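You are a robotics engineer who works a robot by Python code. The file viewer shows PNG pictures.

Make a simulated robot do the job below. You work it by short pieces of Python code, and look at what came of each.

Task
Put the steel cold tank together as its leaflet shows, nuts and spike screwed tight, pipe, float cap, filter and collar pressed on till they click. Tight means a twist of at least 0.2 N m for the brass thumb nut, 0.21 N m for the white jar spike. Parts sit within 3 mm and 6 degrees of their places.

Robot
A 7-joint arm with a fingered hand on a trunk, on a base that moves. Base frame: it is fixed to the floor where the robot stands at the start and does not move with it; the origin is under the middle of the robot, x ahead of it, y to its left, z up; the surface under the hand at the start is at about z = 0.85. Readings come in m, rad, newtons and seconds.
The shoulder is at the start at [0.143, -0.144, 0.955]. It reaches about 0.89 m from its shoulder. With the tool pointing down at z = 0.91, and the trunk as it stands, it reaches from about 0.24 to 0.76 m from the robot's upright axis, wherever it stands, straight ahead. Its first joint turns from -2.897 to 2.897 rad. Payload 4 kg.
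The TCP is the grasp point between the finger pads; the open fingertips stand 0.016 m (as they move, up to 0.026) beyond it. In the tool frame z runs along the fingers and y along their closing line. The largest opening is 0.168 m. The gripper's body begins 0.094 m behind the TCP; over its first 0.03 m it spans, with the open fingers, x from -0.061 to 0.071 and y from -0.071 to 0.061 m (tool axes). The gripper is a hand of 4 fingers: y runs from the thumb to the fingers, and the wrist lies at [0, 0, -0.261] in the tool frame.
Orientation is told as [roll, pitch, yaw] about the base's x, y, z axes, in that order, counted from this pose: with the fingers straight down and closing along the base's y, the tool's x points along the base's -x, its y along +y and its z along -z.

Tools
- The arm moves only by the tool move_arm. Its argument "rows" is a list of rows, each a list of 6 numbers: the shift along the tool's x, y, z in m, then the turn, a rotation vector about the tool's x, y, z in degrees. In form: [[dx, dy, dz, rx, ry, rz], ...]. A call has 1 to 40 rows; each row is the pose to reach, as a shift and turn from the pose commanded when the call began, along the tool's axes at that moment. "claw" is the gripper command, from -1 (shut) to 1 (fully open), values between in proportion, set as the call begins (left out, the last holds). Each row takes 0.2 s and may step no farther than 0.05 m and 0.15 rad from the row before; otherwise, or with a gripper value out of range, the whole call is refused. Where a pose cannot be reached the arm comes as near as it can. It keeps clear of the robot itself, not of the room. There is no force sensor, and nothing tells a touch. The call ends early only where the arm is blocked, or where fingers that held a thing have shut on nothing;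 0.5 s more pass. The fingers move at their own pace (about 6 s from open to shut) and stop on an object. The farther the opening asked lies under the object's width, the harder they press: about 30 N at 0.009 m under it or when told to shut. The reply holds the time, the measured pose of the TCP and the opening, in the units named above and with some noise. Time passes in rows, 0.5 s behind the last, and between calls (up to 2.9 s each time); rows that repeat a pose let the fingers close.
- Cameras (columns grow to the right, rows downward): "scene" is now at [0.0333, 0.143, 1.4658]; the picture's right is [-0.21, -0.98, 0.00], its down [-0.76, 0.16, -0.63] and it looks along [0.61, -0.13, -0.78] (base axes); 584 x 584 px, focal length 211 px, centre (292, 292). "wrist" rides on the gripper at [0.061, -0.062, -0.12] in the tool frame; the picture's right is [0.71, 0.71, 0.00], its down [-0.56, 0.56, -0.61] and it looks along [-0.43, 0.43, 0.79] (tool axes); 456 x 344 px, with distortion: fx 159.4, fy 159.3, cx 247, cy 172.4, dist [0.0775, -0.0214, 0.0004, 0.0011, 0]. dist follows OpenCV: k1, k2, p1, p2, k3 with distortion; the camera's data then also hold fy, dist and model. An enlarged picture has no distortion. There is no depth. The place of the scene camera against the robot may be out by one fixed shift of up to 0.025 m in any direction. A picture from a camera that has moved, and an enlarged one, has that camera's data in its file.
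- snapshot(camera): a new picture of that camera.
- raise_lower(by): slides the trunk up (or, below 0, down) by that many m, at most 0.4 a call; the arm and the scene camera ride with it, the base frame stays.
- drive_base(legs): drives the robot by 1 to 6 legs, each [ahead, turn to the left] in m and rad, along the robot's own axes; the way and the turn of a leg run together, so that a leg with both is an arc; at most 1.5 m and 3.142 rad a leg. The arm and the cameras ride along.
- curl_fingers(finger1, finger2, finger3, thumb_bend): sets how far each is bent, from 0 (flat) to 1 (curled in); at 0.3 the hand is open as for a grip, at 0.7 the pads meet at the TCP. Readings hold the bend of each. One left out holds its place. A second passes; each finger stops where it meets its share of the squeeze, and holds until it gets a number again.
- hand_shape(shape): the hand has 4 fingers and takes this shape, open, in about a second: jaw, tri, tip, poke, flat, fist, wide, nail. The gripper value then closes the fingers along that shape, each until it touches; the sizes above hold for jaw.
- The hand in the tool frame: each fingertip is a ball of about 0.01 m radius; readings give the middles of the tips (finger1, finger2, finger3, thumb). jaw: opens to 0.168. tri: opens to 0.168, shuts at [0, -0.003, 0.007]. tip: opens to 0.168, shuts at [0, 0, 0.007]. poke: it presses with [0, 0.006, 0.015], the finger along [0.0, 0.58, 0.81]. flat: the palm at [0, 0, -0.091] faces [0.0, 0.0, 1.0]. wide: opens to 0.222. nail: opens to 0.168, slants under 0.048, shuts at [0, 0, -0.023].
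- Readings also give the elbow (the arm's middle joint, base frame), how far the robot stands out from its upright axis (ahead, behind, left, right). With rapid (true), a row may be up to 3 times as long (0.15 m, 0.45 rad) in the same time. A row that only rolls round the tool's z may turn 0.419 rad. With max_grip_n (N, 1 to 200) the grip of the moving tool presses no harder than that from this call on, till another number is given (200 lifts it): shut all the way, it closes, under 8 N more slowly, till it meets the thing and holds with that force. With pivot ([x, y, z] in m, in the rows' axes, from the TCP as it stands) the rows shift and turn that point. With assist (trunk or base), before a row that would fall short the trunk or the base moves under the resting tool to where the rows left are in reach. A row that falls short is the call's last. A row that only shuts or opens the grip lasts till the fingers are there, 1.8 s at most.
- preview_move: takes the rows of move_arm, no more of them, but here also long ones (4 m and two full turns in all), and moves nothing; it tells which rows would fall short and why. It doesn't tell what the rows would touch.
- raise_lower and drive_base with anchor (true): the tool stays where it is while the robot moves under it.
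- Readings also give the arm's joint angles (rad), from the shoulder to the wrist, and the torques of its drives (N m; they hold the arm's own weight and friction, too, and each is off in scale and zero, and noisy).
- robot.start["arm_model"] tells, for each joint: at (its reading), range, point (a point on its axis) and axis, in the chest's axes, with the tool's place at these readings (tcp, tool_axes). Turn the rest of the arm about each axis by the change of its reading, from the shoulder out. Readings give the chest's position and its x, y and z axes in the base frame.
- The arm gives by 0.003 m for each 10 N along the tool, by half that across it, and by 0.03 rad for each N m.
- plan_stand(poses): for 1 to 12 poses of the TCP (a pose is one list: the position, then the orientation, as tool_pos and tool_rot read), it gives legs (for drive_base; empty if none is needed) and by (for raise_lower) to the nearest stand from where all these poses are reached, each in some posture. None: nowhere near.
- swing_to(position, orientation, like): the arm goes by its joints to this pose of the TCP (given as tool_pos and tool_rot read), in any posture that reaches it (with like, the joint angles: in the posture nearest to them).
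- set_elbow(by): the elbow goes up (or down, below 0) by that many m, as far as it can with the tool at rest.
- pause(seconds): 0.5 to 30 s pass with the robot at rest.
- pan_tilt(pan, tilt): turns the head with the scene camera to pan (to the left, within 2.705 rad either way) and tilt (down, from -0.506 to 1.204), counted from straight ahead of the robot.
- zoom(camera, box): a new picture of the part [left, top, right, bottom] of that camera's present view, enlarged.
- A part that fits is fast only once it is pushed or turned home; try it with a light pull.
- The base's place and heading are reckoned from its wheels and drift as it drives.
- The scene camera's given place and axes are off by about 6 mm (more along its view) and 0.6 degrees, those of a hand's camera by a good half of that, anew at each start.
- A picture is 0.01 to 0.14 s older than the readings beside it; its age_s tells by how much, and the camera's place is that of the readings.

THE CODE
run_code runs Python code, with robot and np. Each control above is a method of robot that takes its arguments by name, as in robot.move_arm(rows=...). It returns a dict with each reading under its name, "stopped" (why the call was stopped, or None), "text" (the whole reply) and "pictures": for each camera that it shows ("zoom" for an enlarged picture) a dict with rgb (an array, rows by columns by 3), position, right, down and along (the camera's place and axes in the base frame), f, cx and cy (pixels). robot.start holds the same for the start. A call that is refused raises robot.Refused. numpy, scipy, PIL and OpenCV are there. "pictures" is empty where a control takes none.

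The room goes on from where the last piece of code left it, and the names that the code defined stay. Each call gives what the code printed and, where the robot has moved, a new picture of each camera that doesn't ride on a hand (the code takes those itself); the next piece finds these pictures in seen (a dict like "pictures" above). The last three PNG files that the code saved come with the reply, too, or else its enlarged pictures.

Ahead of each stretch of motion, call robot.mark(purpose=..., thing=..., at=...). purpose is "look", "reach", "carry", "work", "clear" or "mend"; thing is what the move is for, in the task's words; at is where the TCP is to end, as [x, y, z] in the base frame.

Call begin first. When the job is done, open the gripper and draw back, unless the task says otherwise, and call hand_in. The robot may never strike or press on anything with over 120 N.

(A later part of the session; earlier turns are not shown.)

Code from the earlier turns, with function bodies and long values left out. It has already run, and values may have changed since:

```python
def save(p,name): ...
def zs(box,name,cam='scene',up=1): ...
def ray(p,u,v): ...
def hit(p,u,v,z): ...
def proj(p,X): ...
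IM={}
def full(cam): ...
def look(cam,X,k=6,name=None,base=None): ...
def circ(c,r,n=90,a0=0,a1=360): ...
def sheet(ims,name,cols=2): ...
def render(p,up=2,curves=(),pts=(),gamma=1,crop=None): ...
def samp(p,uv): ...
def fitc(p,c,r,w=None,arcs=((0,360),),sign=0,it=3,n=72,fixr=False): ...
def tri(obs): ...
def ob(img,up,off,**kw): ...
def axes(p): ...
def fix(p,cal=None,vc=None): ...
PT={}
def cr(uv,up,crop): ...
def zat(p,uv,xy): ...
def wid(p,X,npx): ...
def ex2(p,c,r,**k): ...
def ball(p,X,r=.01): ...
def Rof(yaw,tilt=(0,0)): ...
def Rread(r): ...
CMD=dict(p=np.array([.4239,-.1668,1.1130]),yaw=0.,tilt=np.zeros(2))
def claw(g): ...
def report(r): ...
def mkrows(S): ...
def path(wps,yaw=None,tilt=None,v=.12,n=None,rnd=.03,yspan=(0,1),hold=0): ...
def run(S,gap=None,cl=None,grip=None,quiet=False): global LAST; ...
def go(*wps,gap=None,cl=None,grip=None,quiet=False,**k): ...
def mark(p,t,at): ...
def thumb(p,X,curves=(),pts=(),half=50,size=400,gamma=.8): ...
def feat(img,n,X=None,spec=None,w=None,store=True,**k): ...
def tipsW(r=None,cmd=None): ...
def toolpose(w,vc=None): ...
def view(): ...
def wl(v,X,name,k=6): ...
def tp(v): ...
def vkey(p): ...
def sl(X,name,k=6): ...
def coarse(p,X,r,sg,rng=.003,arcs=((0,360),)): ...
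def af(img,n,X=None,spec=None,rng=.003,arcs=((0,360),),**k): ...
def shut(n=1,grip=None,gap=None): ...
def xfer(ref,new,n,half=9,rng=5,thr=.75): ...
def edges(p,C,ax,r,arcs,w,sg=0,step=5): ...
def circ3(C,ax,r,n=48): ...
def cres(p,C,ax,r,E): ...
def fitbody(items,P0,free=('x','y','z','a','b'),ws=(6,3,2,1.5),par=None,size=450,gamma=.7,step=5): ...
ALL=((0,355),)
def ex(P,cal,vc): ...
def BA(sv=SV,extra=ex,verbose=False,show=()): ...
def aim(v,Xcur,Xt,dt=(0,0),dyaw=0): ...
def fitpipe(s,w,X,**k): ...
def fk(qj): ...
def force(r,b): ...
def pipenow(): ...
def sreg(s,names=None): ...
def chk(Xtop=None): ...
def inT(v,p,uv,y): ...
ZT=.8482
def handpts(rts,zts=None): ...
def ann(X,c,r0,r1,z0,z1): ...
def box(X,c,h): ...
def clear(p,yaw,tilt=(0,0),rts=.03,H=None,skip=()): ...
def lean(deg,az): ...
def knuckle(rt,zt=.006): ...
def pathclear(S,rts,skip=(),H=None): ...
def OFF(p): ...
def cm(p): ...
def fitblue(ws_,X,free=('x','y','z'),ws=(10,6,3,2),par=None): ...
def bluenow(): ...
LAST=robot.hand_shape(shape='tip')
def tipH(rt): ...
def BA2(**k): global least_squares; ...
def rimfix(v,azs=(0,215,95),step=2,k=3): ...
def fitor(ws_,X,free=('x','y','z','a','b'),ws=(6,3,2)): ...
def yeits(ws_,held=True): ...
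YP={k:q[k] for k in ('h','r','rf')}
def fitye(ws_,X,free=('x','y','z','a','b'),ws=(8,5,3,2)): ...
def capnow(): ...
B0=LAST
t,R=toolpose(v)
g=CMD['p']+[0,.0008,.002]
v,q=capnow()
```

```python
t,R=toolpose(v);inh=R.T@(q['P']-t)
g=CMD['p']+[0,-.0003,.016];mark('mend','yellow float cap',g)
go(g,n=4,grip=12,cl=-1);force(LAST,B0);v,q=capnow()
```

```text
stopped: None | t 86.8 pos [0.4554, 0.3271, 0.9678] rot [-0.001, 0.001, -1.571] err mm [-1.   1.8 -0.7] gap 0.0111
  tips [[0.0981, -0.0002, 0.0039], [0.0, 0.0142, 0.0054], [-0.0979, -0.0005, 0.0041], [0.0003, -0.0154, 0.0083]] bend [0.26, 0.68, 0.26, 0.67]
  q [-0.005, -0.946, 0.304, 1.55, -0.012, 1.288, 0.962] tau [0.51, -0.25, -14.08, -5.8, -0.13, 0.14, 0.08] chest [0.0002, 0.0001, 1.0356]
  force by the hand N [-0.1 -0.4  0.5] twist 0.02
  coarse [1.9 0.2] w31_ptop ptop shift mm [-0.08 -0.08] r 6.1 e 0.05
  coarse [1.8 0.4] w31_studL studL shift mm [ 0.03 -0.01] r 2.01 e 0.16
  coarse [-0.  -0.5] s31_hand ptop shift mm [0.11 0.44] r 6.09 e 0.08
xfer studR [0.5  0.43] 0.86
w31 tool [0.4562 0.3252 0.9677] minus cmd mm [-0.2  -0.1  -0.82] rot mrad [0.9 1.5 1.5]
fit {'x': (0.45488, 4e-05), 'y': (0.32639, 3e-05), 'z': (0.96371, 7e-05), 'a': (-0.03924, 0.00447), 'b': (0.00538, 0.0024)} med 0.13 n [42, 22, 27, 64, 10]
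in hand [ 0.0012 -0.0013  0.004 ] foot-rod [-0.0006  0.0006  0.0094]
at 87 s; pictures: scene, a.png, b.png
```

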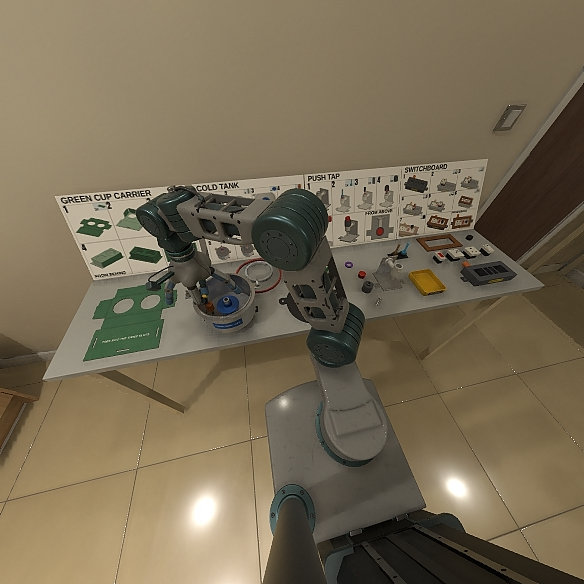

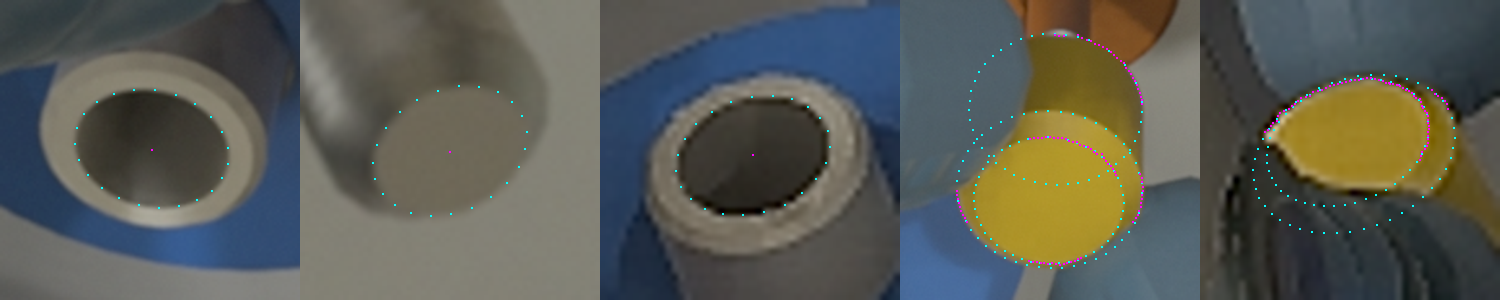

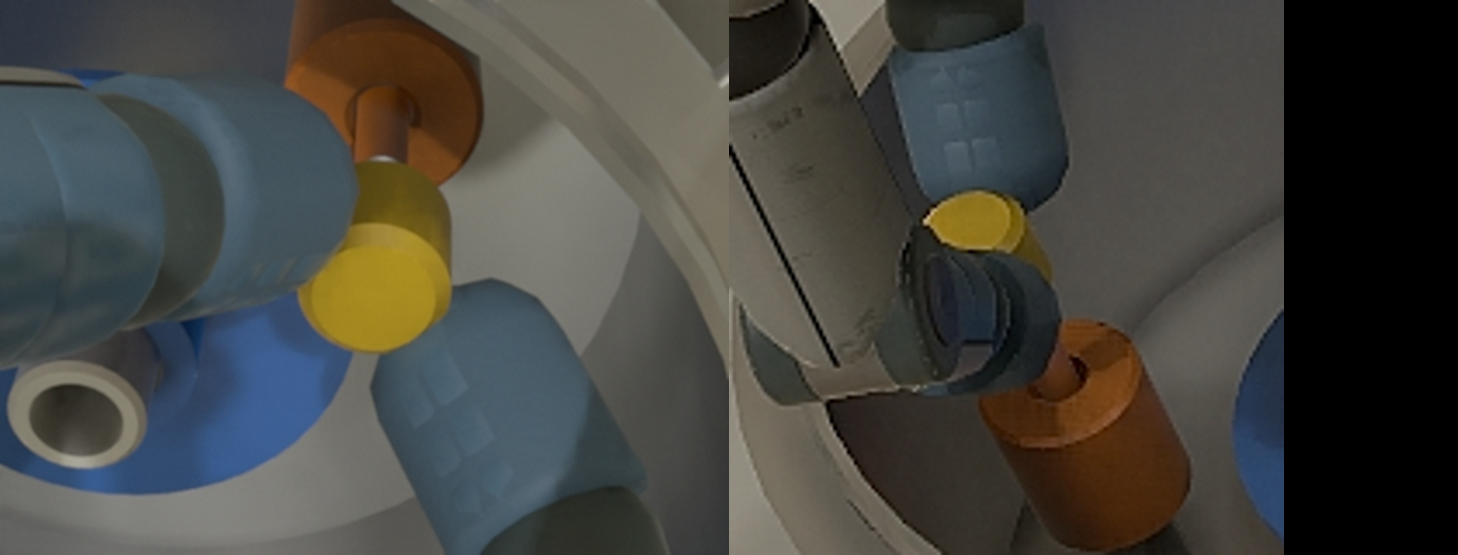

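```python
t,R=toolpose(v);inh=R.T@(q['P']-t);foot=q['P']+YP['h']*q['ax'];dt=np.array([0,.025])
g=aim(v,foot,PT['rod']-[0,0,.005],dt);mark('mend','yellow float cap',g)
go(g+[0,0,.009],g,n=6,rnd=.003,tilt=dt,yspan=(0,.4));force(LAST,B0);v,q=capnow()
```

```text
stopped: None | t 88.3 pos [0.4558, 0.3254, 0.9528] rot [-0.026, -0.003, -1.567] err mm [-1.7  0.7 -1.2] gap 0.0112
  tips [[0.1009, -0.0005, 0.0046], [0.0, 0.0142, 0.0054], [-0.0996, -0.0004, 0.0039], [0.0003, -0.0154, 0.0083]] bend [0.25, 0.68, 0.25, 0.67]
  q [-0.003, -0.927, 0.335, 1.557, -0.065, 1.267, 0.99] tau [1.16, -0.45, -14.75, -5.44, -0.14, 0.03, 0.04] chest [0.0001, 0.0001, 1.0356]
  force by the hand N [ 0.1 -0.2  0.4] twist -0.02
  coarse [ 0.4 -0.2] w32_ptop ptop shift mm [-0.07 -0.  ] r 6.11 e 0.06
  coarse [0.6 0.2] w32_studL studL shift mm [ 0.06 -0.01] r 2.01 e 0.11
  coarse [-0.   0.5] s32_hand ptop shift mm [ 0.1  -0.49] r 6.1 e 0.11
xfer studR [0.37 0.5 ] 0.88
w32 tool [0.4572 0.3249 0.9531] minus cmd mm [-0.31  0.25 -0.89] rot mrad [-4.8  2.6  3.1]
fit {'x': (0.45565, 4e-05), 'y': (0.32608, 3e-05), 'z': (0.94924, 7e-05), 'a': (-0.02365, 0.00409), 'b': (0.00711, 0.00199)} med 0.13 n [40, 21, 29, 63, 13]
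in hand [ 0.0012 -0.0014  0.0039] foot-rod [-0.0001  0.0003 -0.005 ]
at 88 s; pictures: scene, a.png, b.png
```

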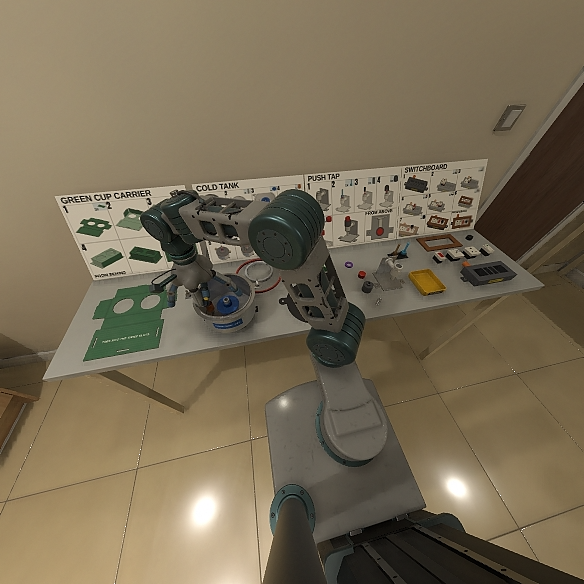

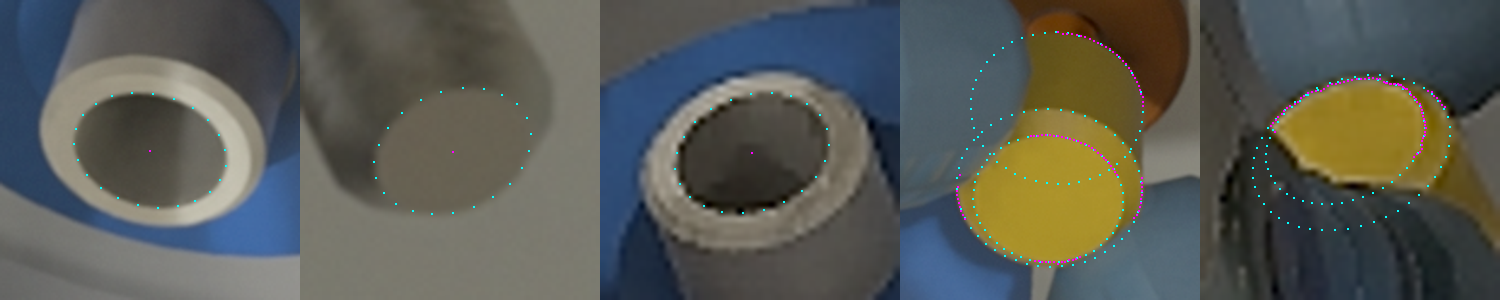

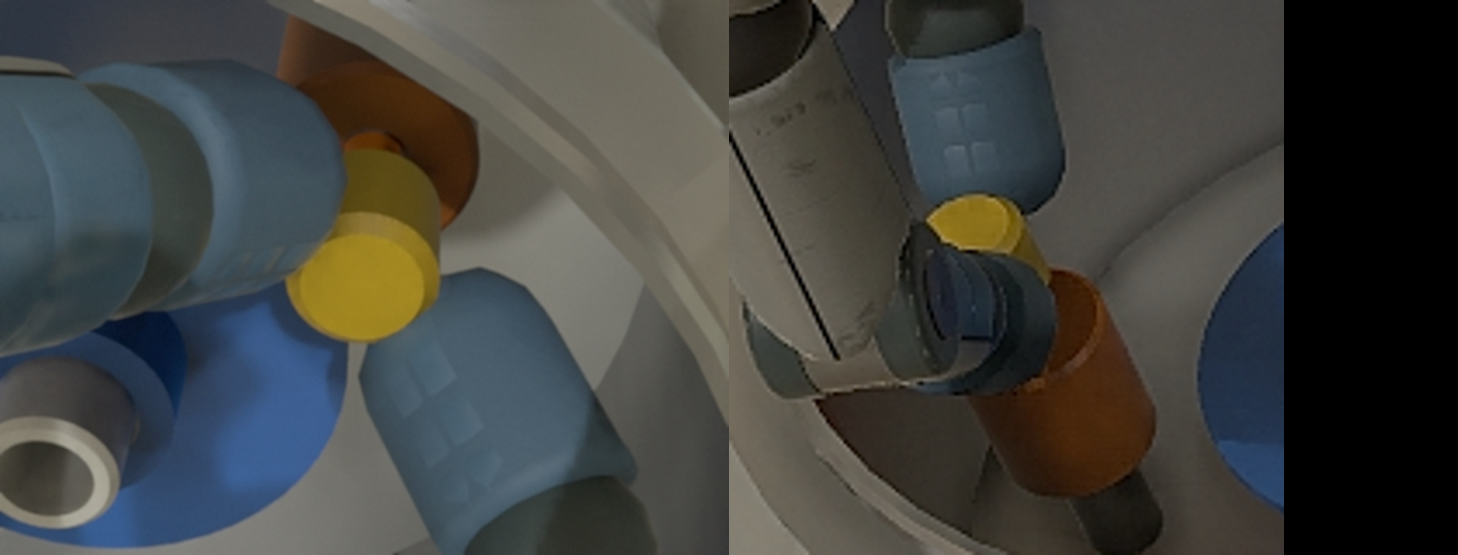

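```python
B0=LAST;g=CMD['p']+[.0002,0,-.012];mark('work','yellow float cap',g);inh=inh-[0,0,.002]
go(g,n=6,cl=-1,grip=28);force(LAST,B0);v,q=capnow()
```

```text
stopped: None | t 90.0 pos [0.4564, 0.3259, 0.9466] rot [-0.025, -0.001, -1.57] err mm [-1.3  1.2  4.6] gap 0.0138
  tips [[0.0961, -0.0004, 0.0058], [0.0002, 0.0129, 0.005], [-0.0967, 0.0003, 0.0051], [0.0002, -0.0139, 0.0057]] bend [0.27, 0.69, 0.27, 0.67]
  q [0.003, -0.934, 0.34, 1.576, -0.059, 1.239, 0.986] tau [0.16, -0.73, -9.4, -3.77, -0.17, -0.71, 0.12] chest [-0.0006, -0.0006, 1.0357]
  force by the hand N [  1.1   2.7 -11.6] twist 0.08
  coarse [0.9 1.3] w33_ptop ptop shift mm [-0.08  0.02] r 6.11 e 0.05
  coarse [1.5 1.5] w33_studL studL shift mm [-0.1  -0.01] r 2.02 e 0.14
  coarse [-0.  1.] s33_hand ptop shift mm [ 0.14 -0.34] r 6.08 e 0.06
xfer studR [-1.19  0.49] 0.88
w33 tool [0.4573 0.3236 0.9462] minus cmd mm [-0.38 -1.07  4.17] rot mrad [-0.6 -1.9  0.8]
fit {'x': (0.45618, 4e-05), 'y': (0.32565, 3e-05), 'z': (0.94518, 7e-05), 'a': (-0.00685, 0.00398), 'b': (0.00046, 0.00199)} med 0.16 n [41, 20, 29, 64, 14]
in hand [ 0.0021 -0.0011  0.001 ] foot-rod [ 0.0002 -0.     -0.0091]
at 90 s; pictures: scene, a.png, b.png
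```

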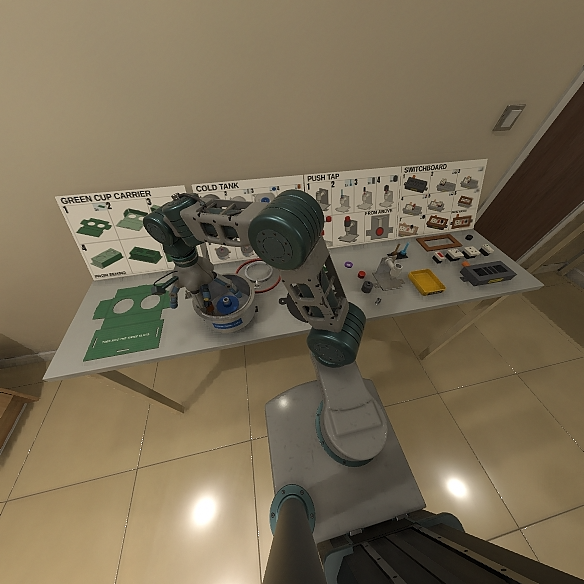

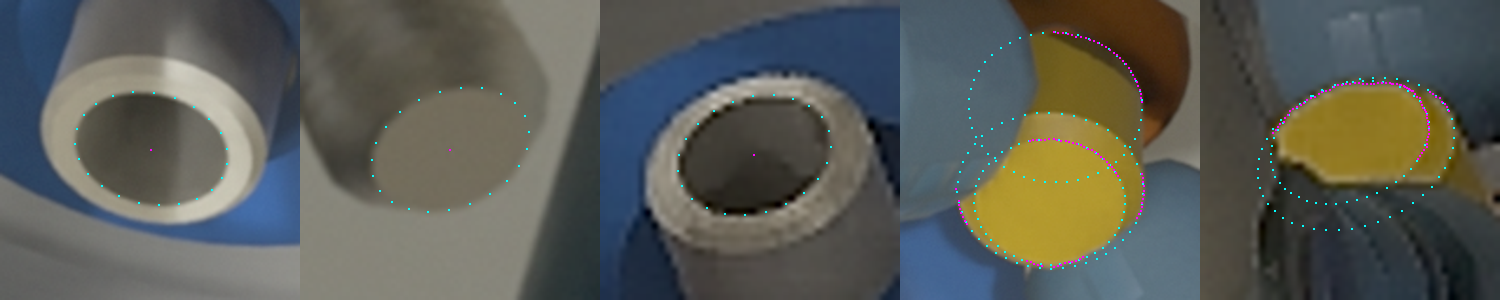

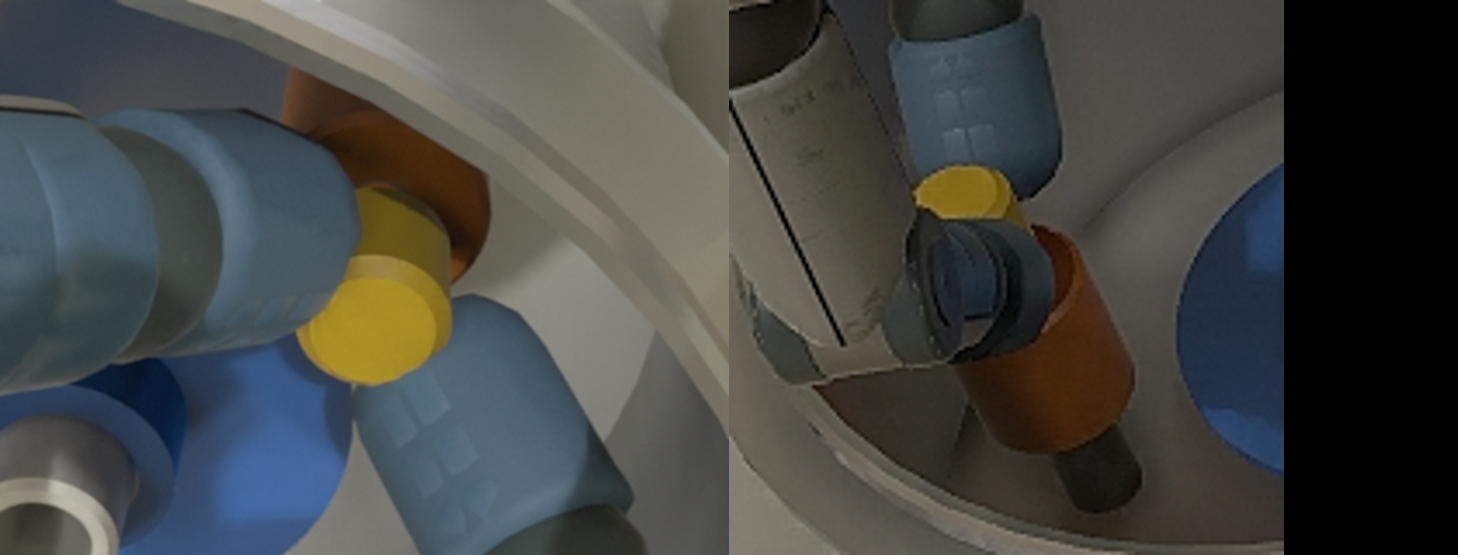

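```python
t,R=toolpose(v);inh=R.T@(q['P']-t)+[0,0,.0015]
g=np.r_[CMD['p'][:2]+[-.0003,-.0005],.9497];mark('work','yellow float cap',g)
go(g,n=4,cl=-1,grip=10);force(LAST,B0);v,q=capnow()
```

```text
stopped: None | t 91.3 pos [0.4567, 0.3257, 0.9477] rot [-0.027, -0.001, -1.571] err mm [-0.7  1.5 -2. ] gap 0.012
  tips [[0.0961, -0.0004, 0.0058], [0.0006, 0.0138, 0.0057], [-0.0967, 0.0003, 0.0051], [0.0004, -0.0147, 0.0061]] bend [0.28, 0.68, 0.27, 0.67]
  q [0.0, -0.929, 0.337, 1.571, -0.063, 1.25, 0.988] tau [0.11, -0.44, -14.41, -5.98, -0.15, -0.45, 0.07] chest [-0.0, -0.0001, 1.0356]
  force by the hand N [ 0.8  1.7 -0.7] twist 0.03
  coarse [1.5 0.2] w34_ptop ptop shift mm [-0.03 -0.08] r 6.11 e 0.06
  coarse [1.8 0.6] w34_studL studL shift mm [-0.01 -0.05] r 2.02 e 0.18
  coarse [ 0.5 -0. ] s34_hand ptop shift mm [-0.35  0.16] r 6.09 e 0.07
xfer studR [-0.01  0.43] 0.87
w34 tool [0.4574 0.3242 0.9482] minus cmd mm [ 0.04 -0.01 -1.45] rot mrad [-3.4  0.7  0.8]
fit {'x': (0.45613, 4e-05), 'y': (0.32572, 3e-05), 'z': (0.94537, 6e-05), 'a': (-0.00308, 0.00511), 'b': (0.00111, 0.00224)} med 0.16 n [42, 21, 27, 63, 16]
in hand [ 0.0016 -0.0012  0.0029] foot-rod [ 0.0001  0.     -0.0089]
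at 91 s; pictures: scene, a.png, b.png
```

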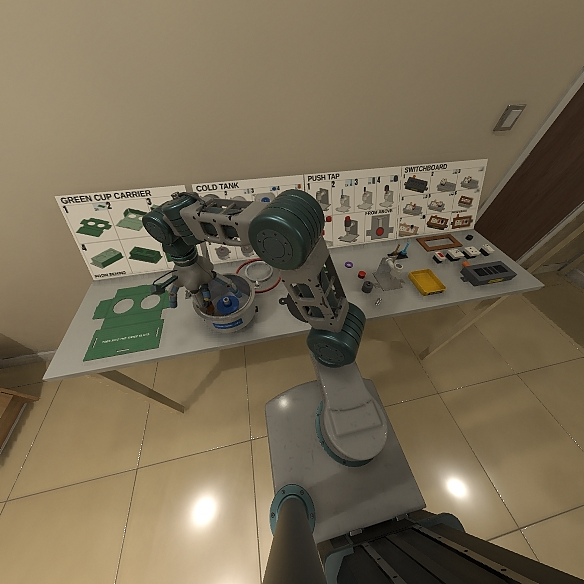

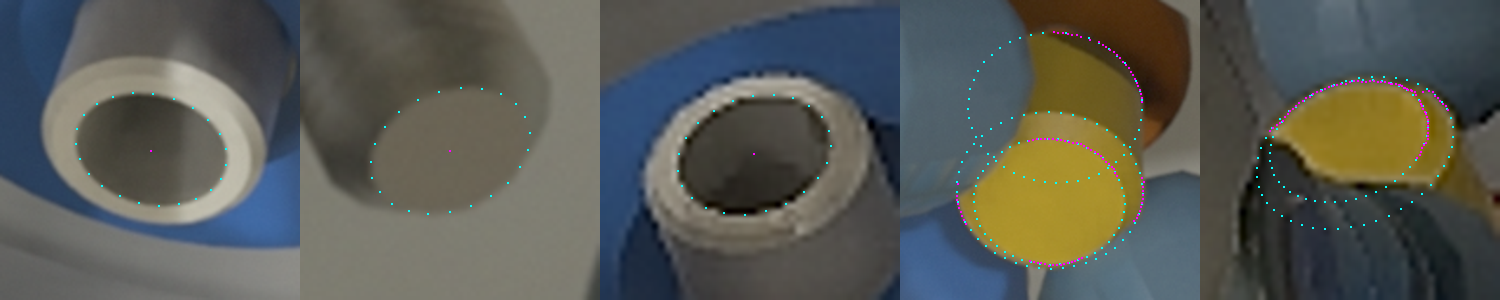

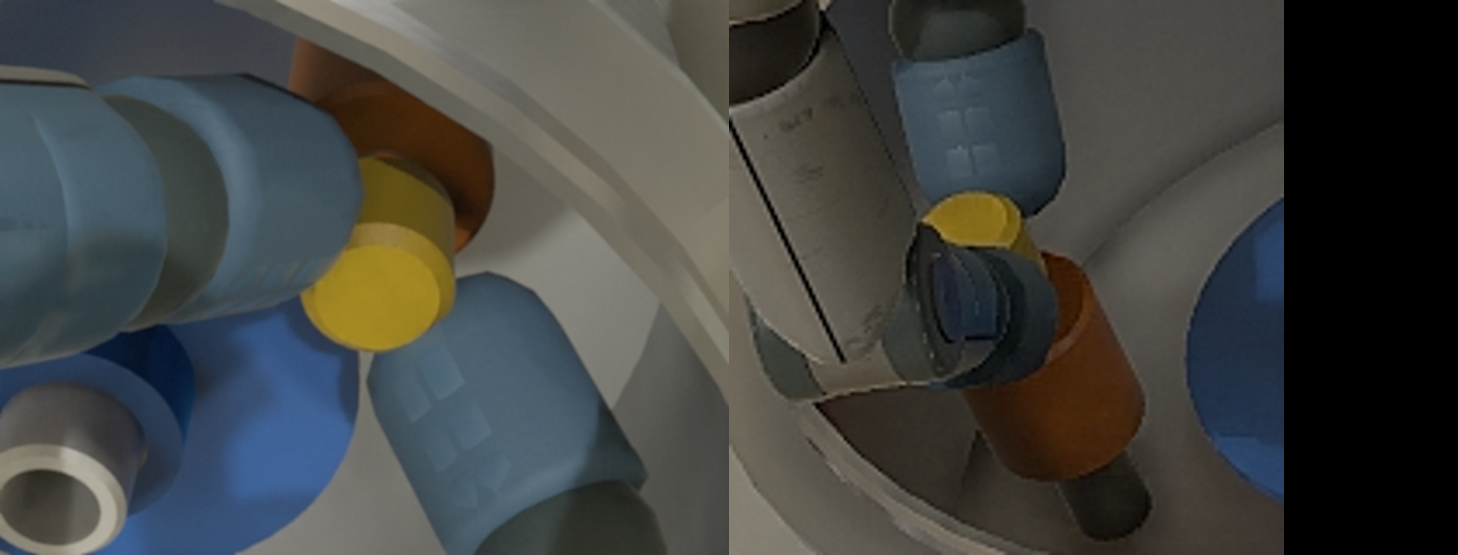

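```python
t,R=toolpose(v);inh=R.T@(q['P']-t)
go(CMD['p']+[0,-.0004,.001],n=2);force(LAST,B0);v,q=capnow()
```

```text
stopped: None | t 92.2 pos [0.4573, 0.3245, 0.9498] rot [-0.024, 0.0, -1.569] err mm [-0.1  0.7 -0.9] gap 0.012
  tips [[0.0989, 0.0009, 0.0039], [0.0006, 0.0138, 0.0057], [-0.0985, 0.0006, 0.0045], [-0.0002, -0.0147, 0.007]] bend [0.26, 0.68, 0.26, 0.67]
  q [0.0, -0.929, 0.335, 1.571, -0.063, 1.25, 0.986] tau [0.67, -0.31, -15.93, -6.11, -0.1, -0.02, 0.05] chest [0.0001, 0.0001, 1.0356]
  force by the hand N [0.2 0.1 2.5] twist 0.01
  coarse [1.5 0. ] w35_ptop ptop shift mm [-0.06 -0.06] r 6.09 e 0.07
  coarse [1.6 0. ] w35_studL studL shift mm [ 0.01 -0.01] r 2.01 e 0.13
  coarse [ 0.5 -0. ] s35_hand ptop shift mm [-0.36 -0.05] r 6.1 e 0.09
xfer studR [0.58 0.41] 0.88
w35 tool [0.4576 0.324  0.949 ] minus cmd mm [ 0.23  0.26 -1.69] rot mrad [-2.6  0.4  1.1]
fit {'x': (0.4561, 4e-05), 'y': (0.32572, 3e-05), 'z': (0.94541, 7e-05), 'a': (-0.00352, 0.00478), 'b': (-0.00115, 0.00228)} med 0.15 n [42, 22, 27, 64, 13]
in hand [ 0.0017 -0.0014  0.0036] foot-rod [ 0.0001  0.0001 -0.0089]
at 92 s; pictures: scene, a.png, b.png
```

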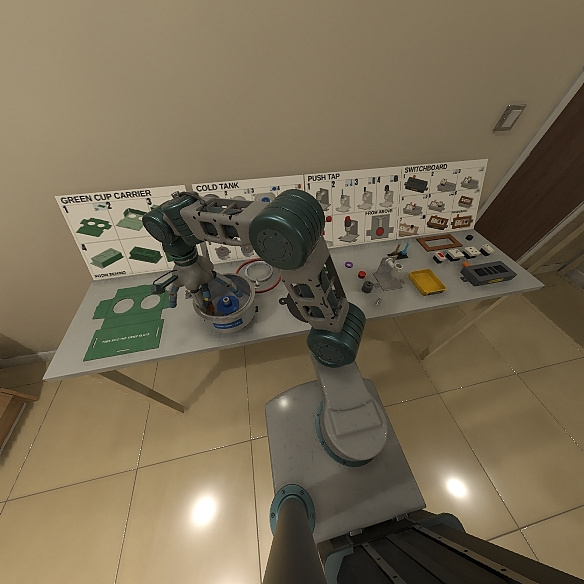

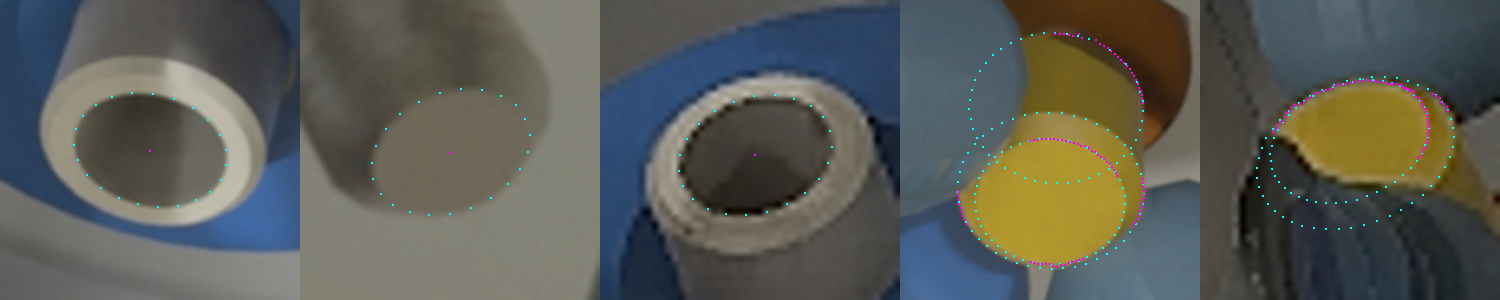

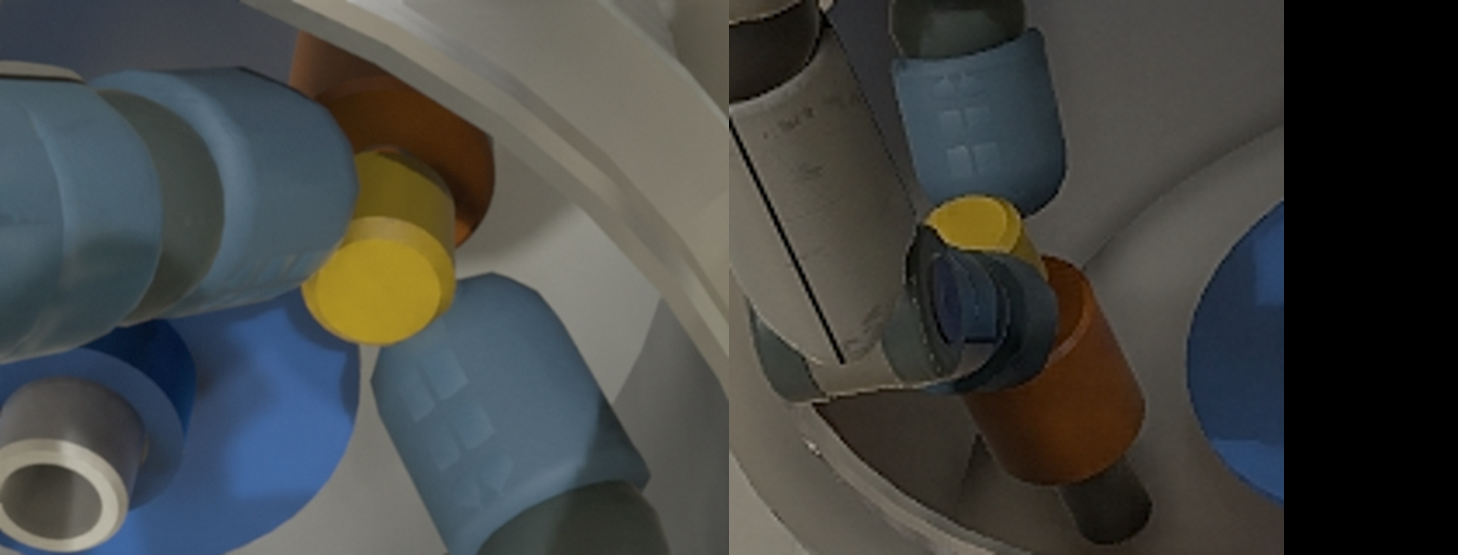

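```python
mark('clear','yellow float cap',CMD['p']+[0,0,.08])
run(path([CMD['p']+[-.0008,.001,-.0015]],n=2,hold=2),gap=.026,quiet=True)
s=sl([.58,.17,.86],'ring')
RI=['s0_ring','w0_ring','w16_ring150','w16_ring215','w16_ring290','w1_tips']
its=[]
for i in RI[:2]+RI[-1:]:its+=[(i,0,'r',((100,260),),0),(i,0,'ri',((-70,70),),0),(i,'h','r',((-60,60),),0)]
RG,ims=fitbody(its,[.6185,.157,.8565],free=('x','y','z','r','ri','h'),par=dict(r=.0915,ri=.085,h=-.008),ws=(5,3,2,1.5),step=2,size=600)
its=[]
for i in RI[:2]+RI[-1:]:its+=[(i,0,'r',ALL,-1),(i,0,'ri',((110,250),),1),(i,'h','r',((-60,60),),1)]
CO,im2=fitbody(its,[.635,.153,.8595],free=('x','y','z','r','ri','h'),par=dict(r=.056,ri=.047,h=-.011),ws=(5,3,2,1.5),step=2,size=600)
sheet(ims+im2,'a.png',3)
```

```text
fit {'x': (0.61805, 6e-05), 'y': (0.15729, 7e-05), 'z': (0.85663, 0.00012), 'r': (0.09206, 0.0001), 'ri': (0.08605, 7e-05), 'h': (-0.00671, 0.00021)} med 0.24 n [79, 60, 52, 72, 71, 61, 42, 47, 32]
fit {'x': (0.63541, 3e-05), 'y': (0.1533, 4e-05), 'z': (0.8601, 4e-05), 'r': (0.05593, 2e-05), 'ri': (0.04168, 0.0001), 'h': (-0.01204, 7e-05)} med 0.16 n [176, 51, 42, 178, 28, 61, 157, 41, 61]
at 94 s; pictures: scene, a.png
```

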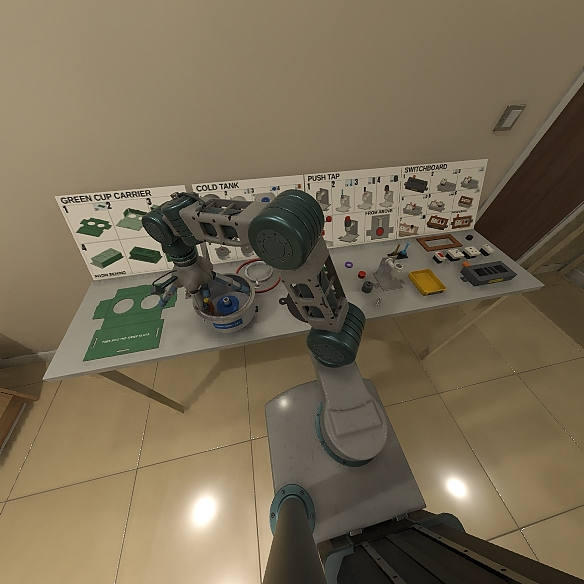

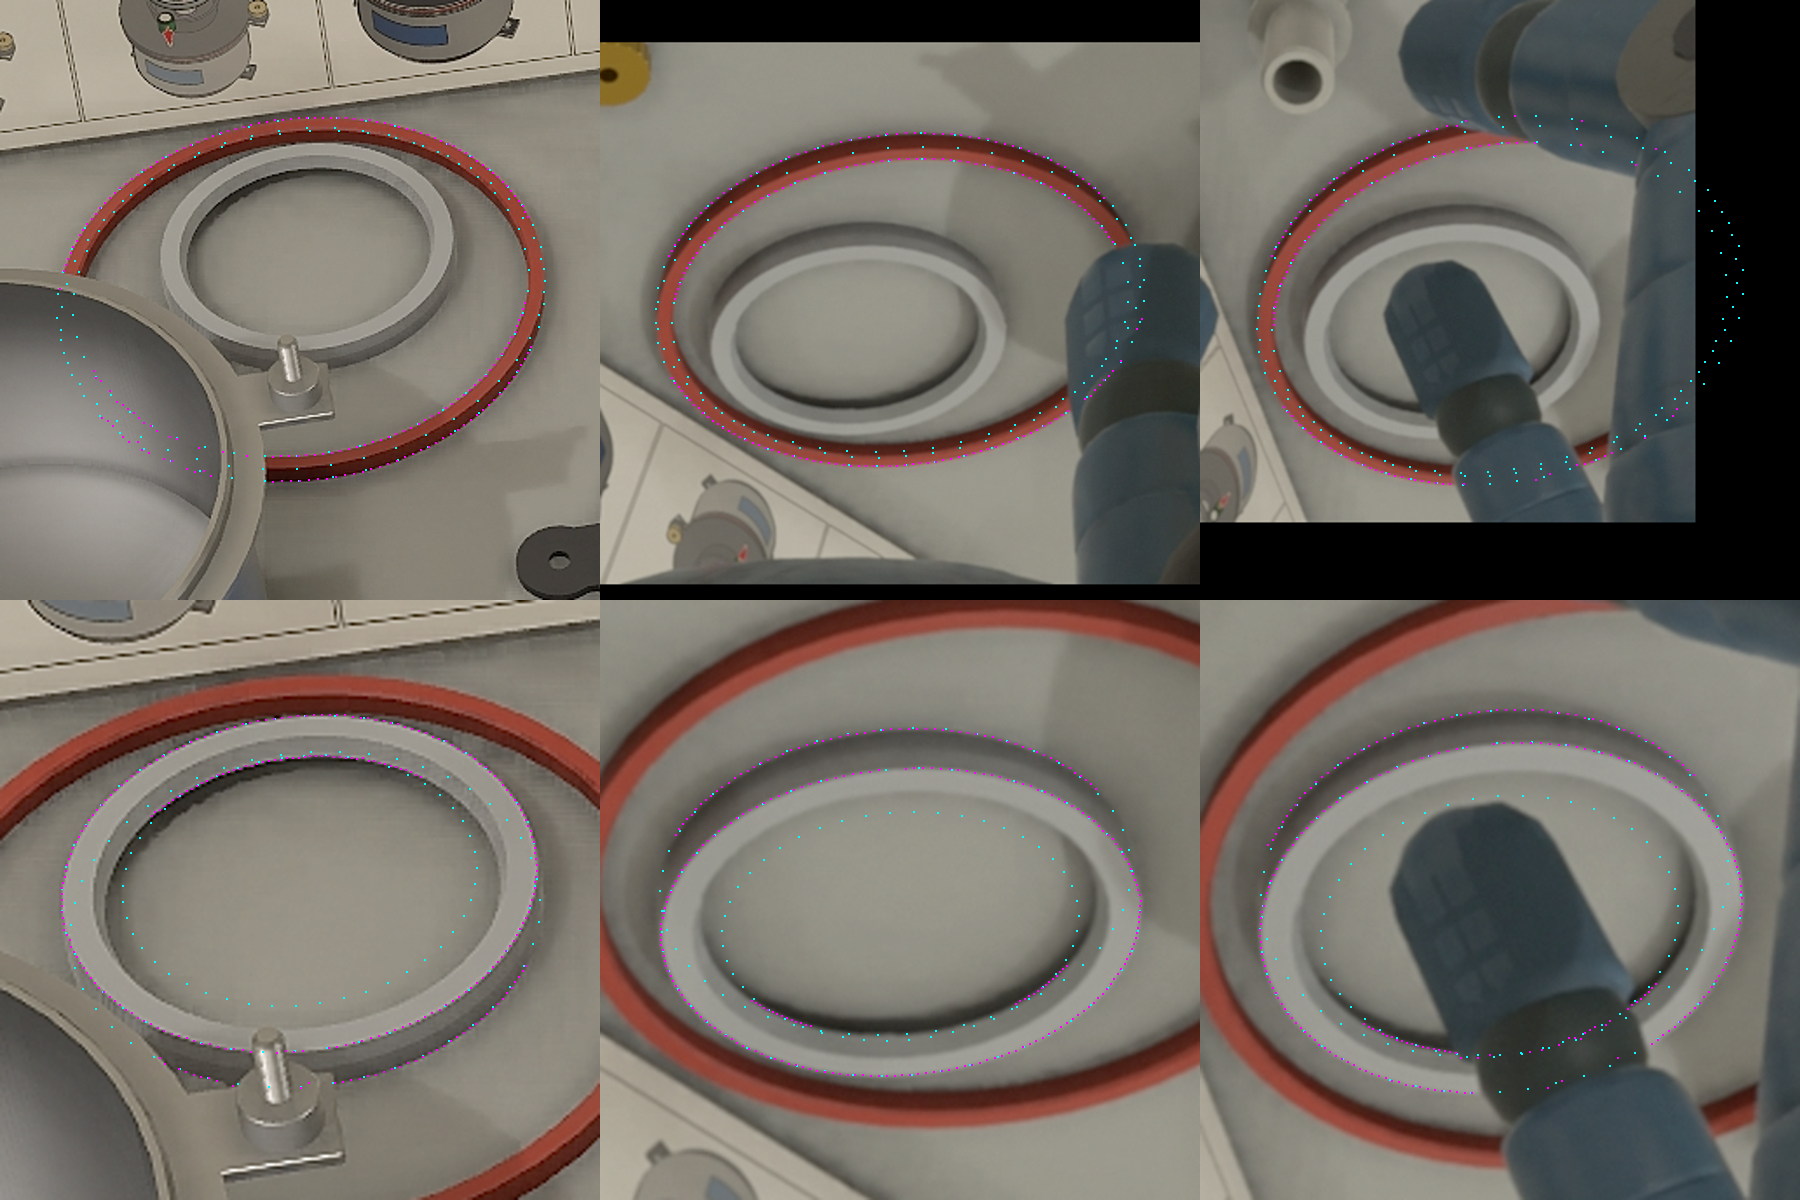

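```python
p=fix('s0_ring');print('leaflet foot',hit(p,2/1.5,193/1.5,ZT),hit(p,(1560-876)/1.5,107/1.5,ZT))
def wideH(rt): return handpts([rt]*4,[np.interp(rt,[.093,.098,.102,.106,.112,.121],[.007,.005,.0035,.0006,-.0037,-.0094])]*4)
rc=RG['P'][:2]
for yaw in (-58,-56,-54,-52):print(yaw,clear(np.r_[rc,.864],yaw,H=wideH(.107)),clear(np.r_[rc,.864],yaw,H=wideH(.107),skip=['leaflet']))
go(CMD['p']+[0,0,.08],CMD['p']+[.04,-.04,.085],tilt=(0,0),yaw=-82,n=8,yspan=(.5,1),quiet=True)
LAST=robot.hand_shape(shape='wide');report(LAST)
v=view();s=sl([.46,.28,.92],'tank');render(IM[s],2).save('a.png')
mark('reach','red gasket ring',[*rc,.865])
h=np.r_[rc+[.014,-.014],.94]
S=path([np.r_[rc+[.02,-.02],1.02],h,np.r_[rc+[.002,-.002],.895]],yaw=-55,n=17,rnd=.04,yspan=(0,.5))
print(pathclear(S,0,H=wideH(.107)),robot.preview_move(rows=mkrows(S))['text'])
```

```text
leaflet foot [0.7274 0.3381 0.8482] [0.7225 0.0129 0.8482]
-58 (0.0021, 'leaflet', 'd1') (0.0122, 'wall', 'd0')
-56 (0.0039, 'leaflet', 'd1') (0.0095, 'wall', 'd0')
-54 (0.0057, 'leaflet', 'd1') (0.007, 'wall', 'd0')
-52 (0.0047, 'wall', 'd0') (0.0047, 'wall', 'd0')
stopped: None | t 96.6 pos [0.4951, 0.2858, 1.0323] rot [-0.002, 0.0, -1.43] err mm [-1.5  1.  -1.9] gap 0.22
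  tips [[0.1214, 0.0008, -0.0114], [-0.0002, 0.1188, -0.0095], [-0.1213, 0.0003, -0.0113], [0.0006, -0.1188, -0.0102]] bend [0.08, 0.1, 0.07, 0.05]
  q [0.093, -0.927, 0.321, 1.299, -0.014, 1.522, 0.709] tau [0.74, -0.3, -14.7, -5.73, -0.22, 0.08, 0.07] chest [0.0001, 0.0001, 1.0358]
((0.0107, 'wall', 'd0'), 16) every row is in reach
fingertips at the last pose, as now bent (base frame): [[0.55, 0.255, 0.906], [0.717, 0.224, 0.905], [0.689, 0.056, 0.906], [0.522, 0.088, 0.905]]
at 97 s; pictures: scene, a.png
```

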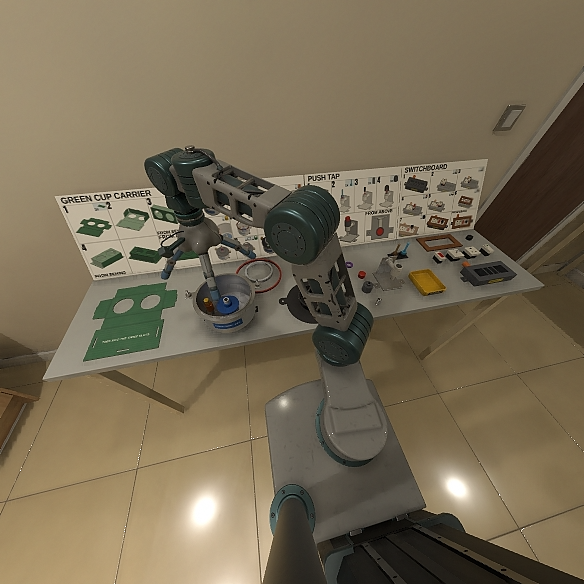

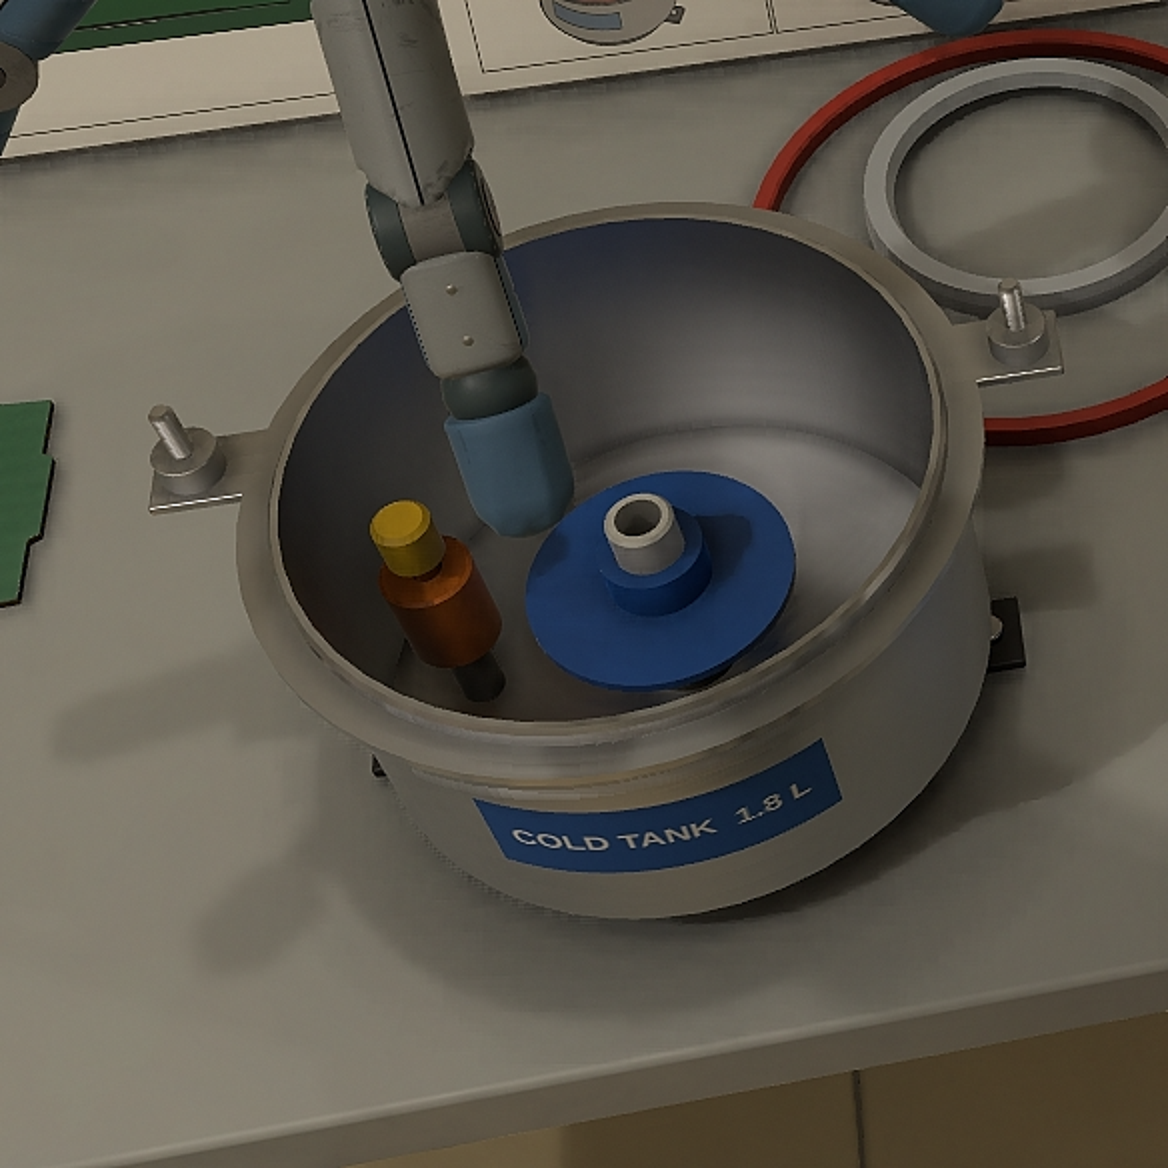

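```python
run(S,cl=.197/.111-1)
v=view();tp(v);render(fix(v),3,curves=[circ(RG['P'],.092),circ(CO['P'],.056)]).save('a.png')
s=sl([.62,.16,.88],'ring');p=fix(s);render(p,2,curves=[circ(RG['P'],.092)]+[ball(p,t) for t in tipsW()]).save('b.png')
```

```text
stopped: None | t 100.6 pos [0.6202, 0.1564, 0.8945] rot [0.001, -0.001, -0.96] err mm [ 0.2  1.1 -0.5] gap 0.1968
  tips [[0.1076, -0.0001, -0.0019], [0.0001, 0.1082, -0.0032], [-0.1081, 0.0005, -0.0019], [-0.0007, -0.1083, -0.0026]] bend [0.19, 0.19, 0.19, 0.31]
  q [0.361, -0.852, 0.606, 1.349, 0.003, 1.185, -0.124] tau [1.01, -0.16, -18.15, -5.66, -0.26, 0.12, 0.06] chest [0.0011, 0.0002, 1.0339]
w37 tool [0.6207 0.1551 0.8942] minus cmd mm [ 0.65 -0.18 -0.77] rot mrad [-3.3 -2.1 -1.4]
at 101 s; pictures: scene, a.png, b.png
```

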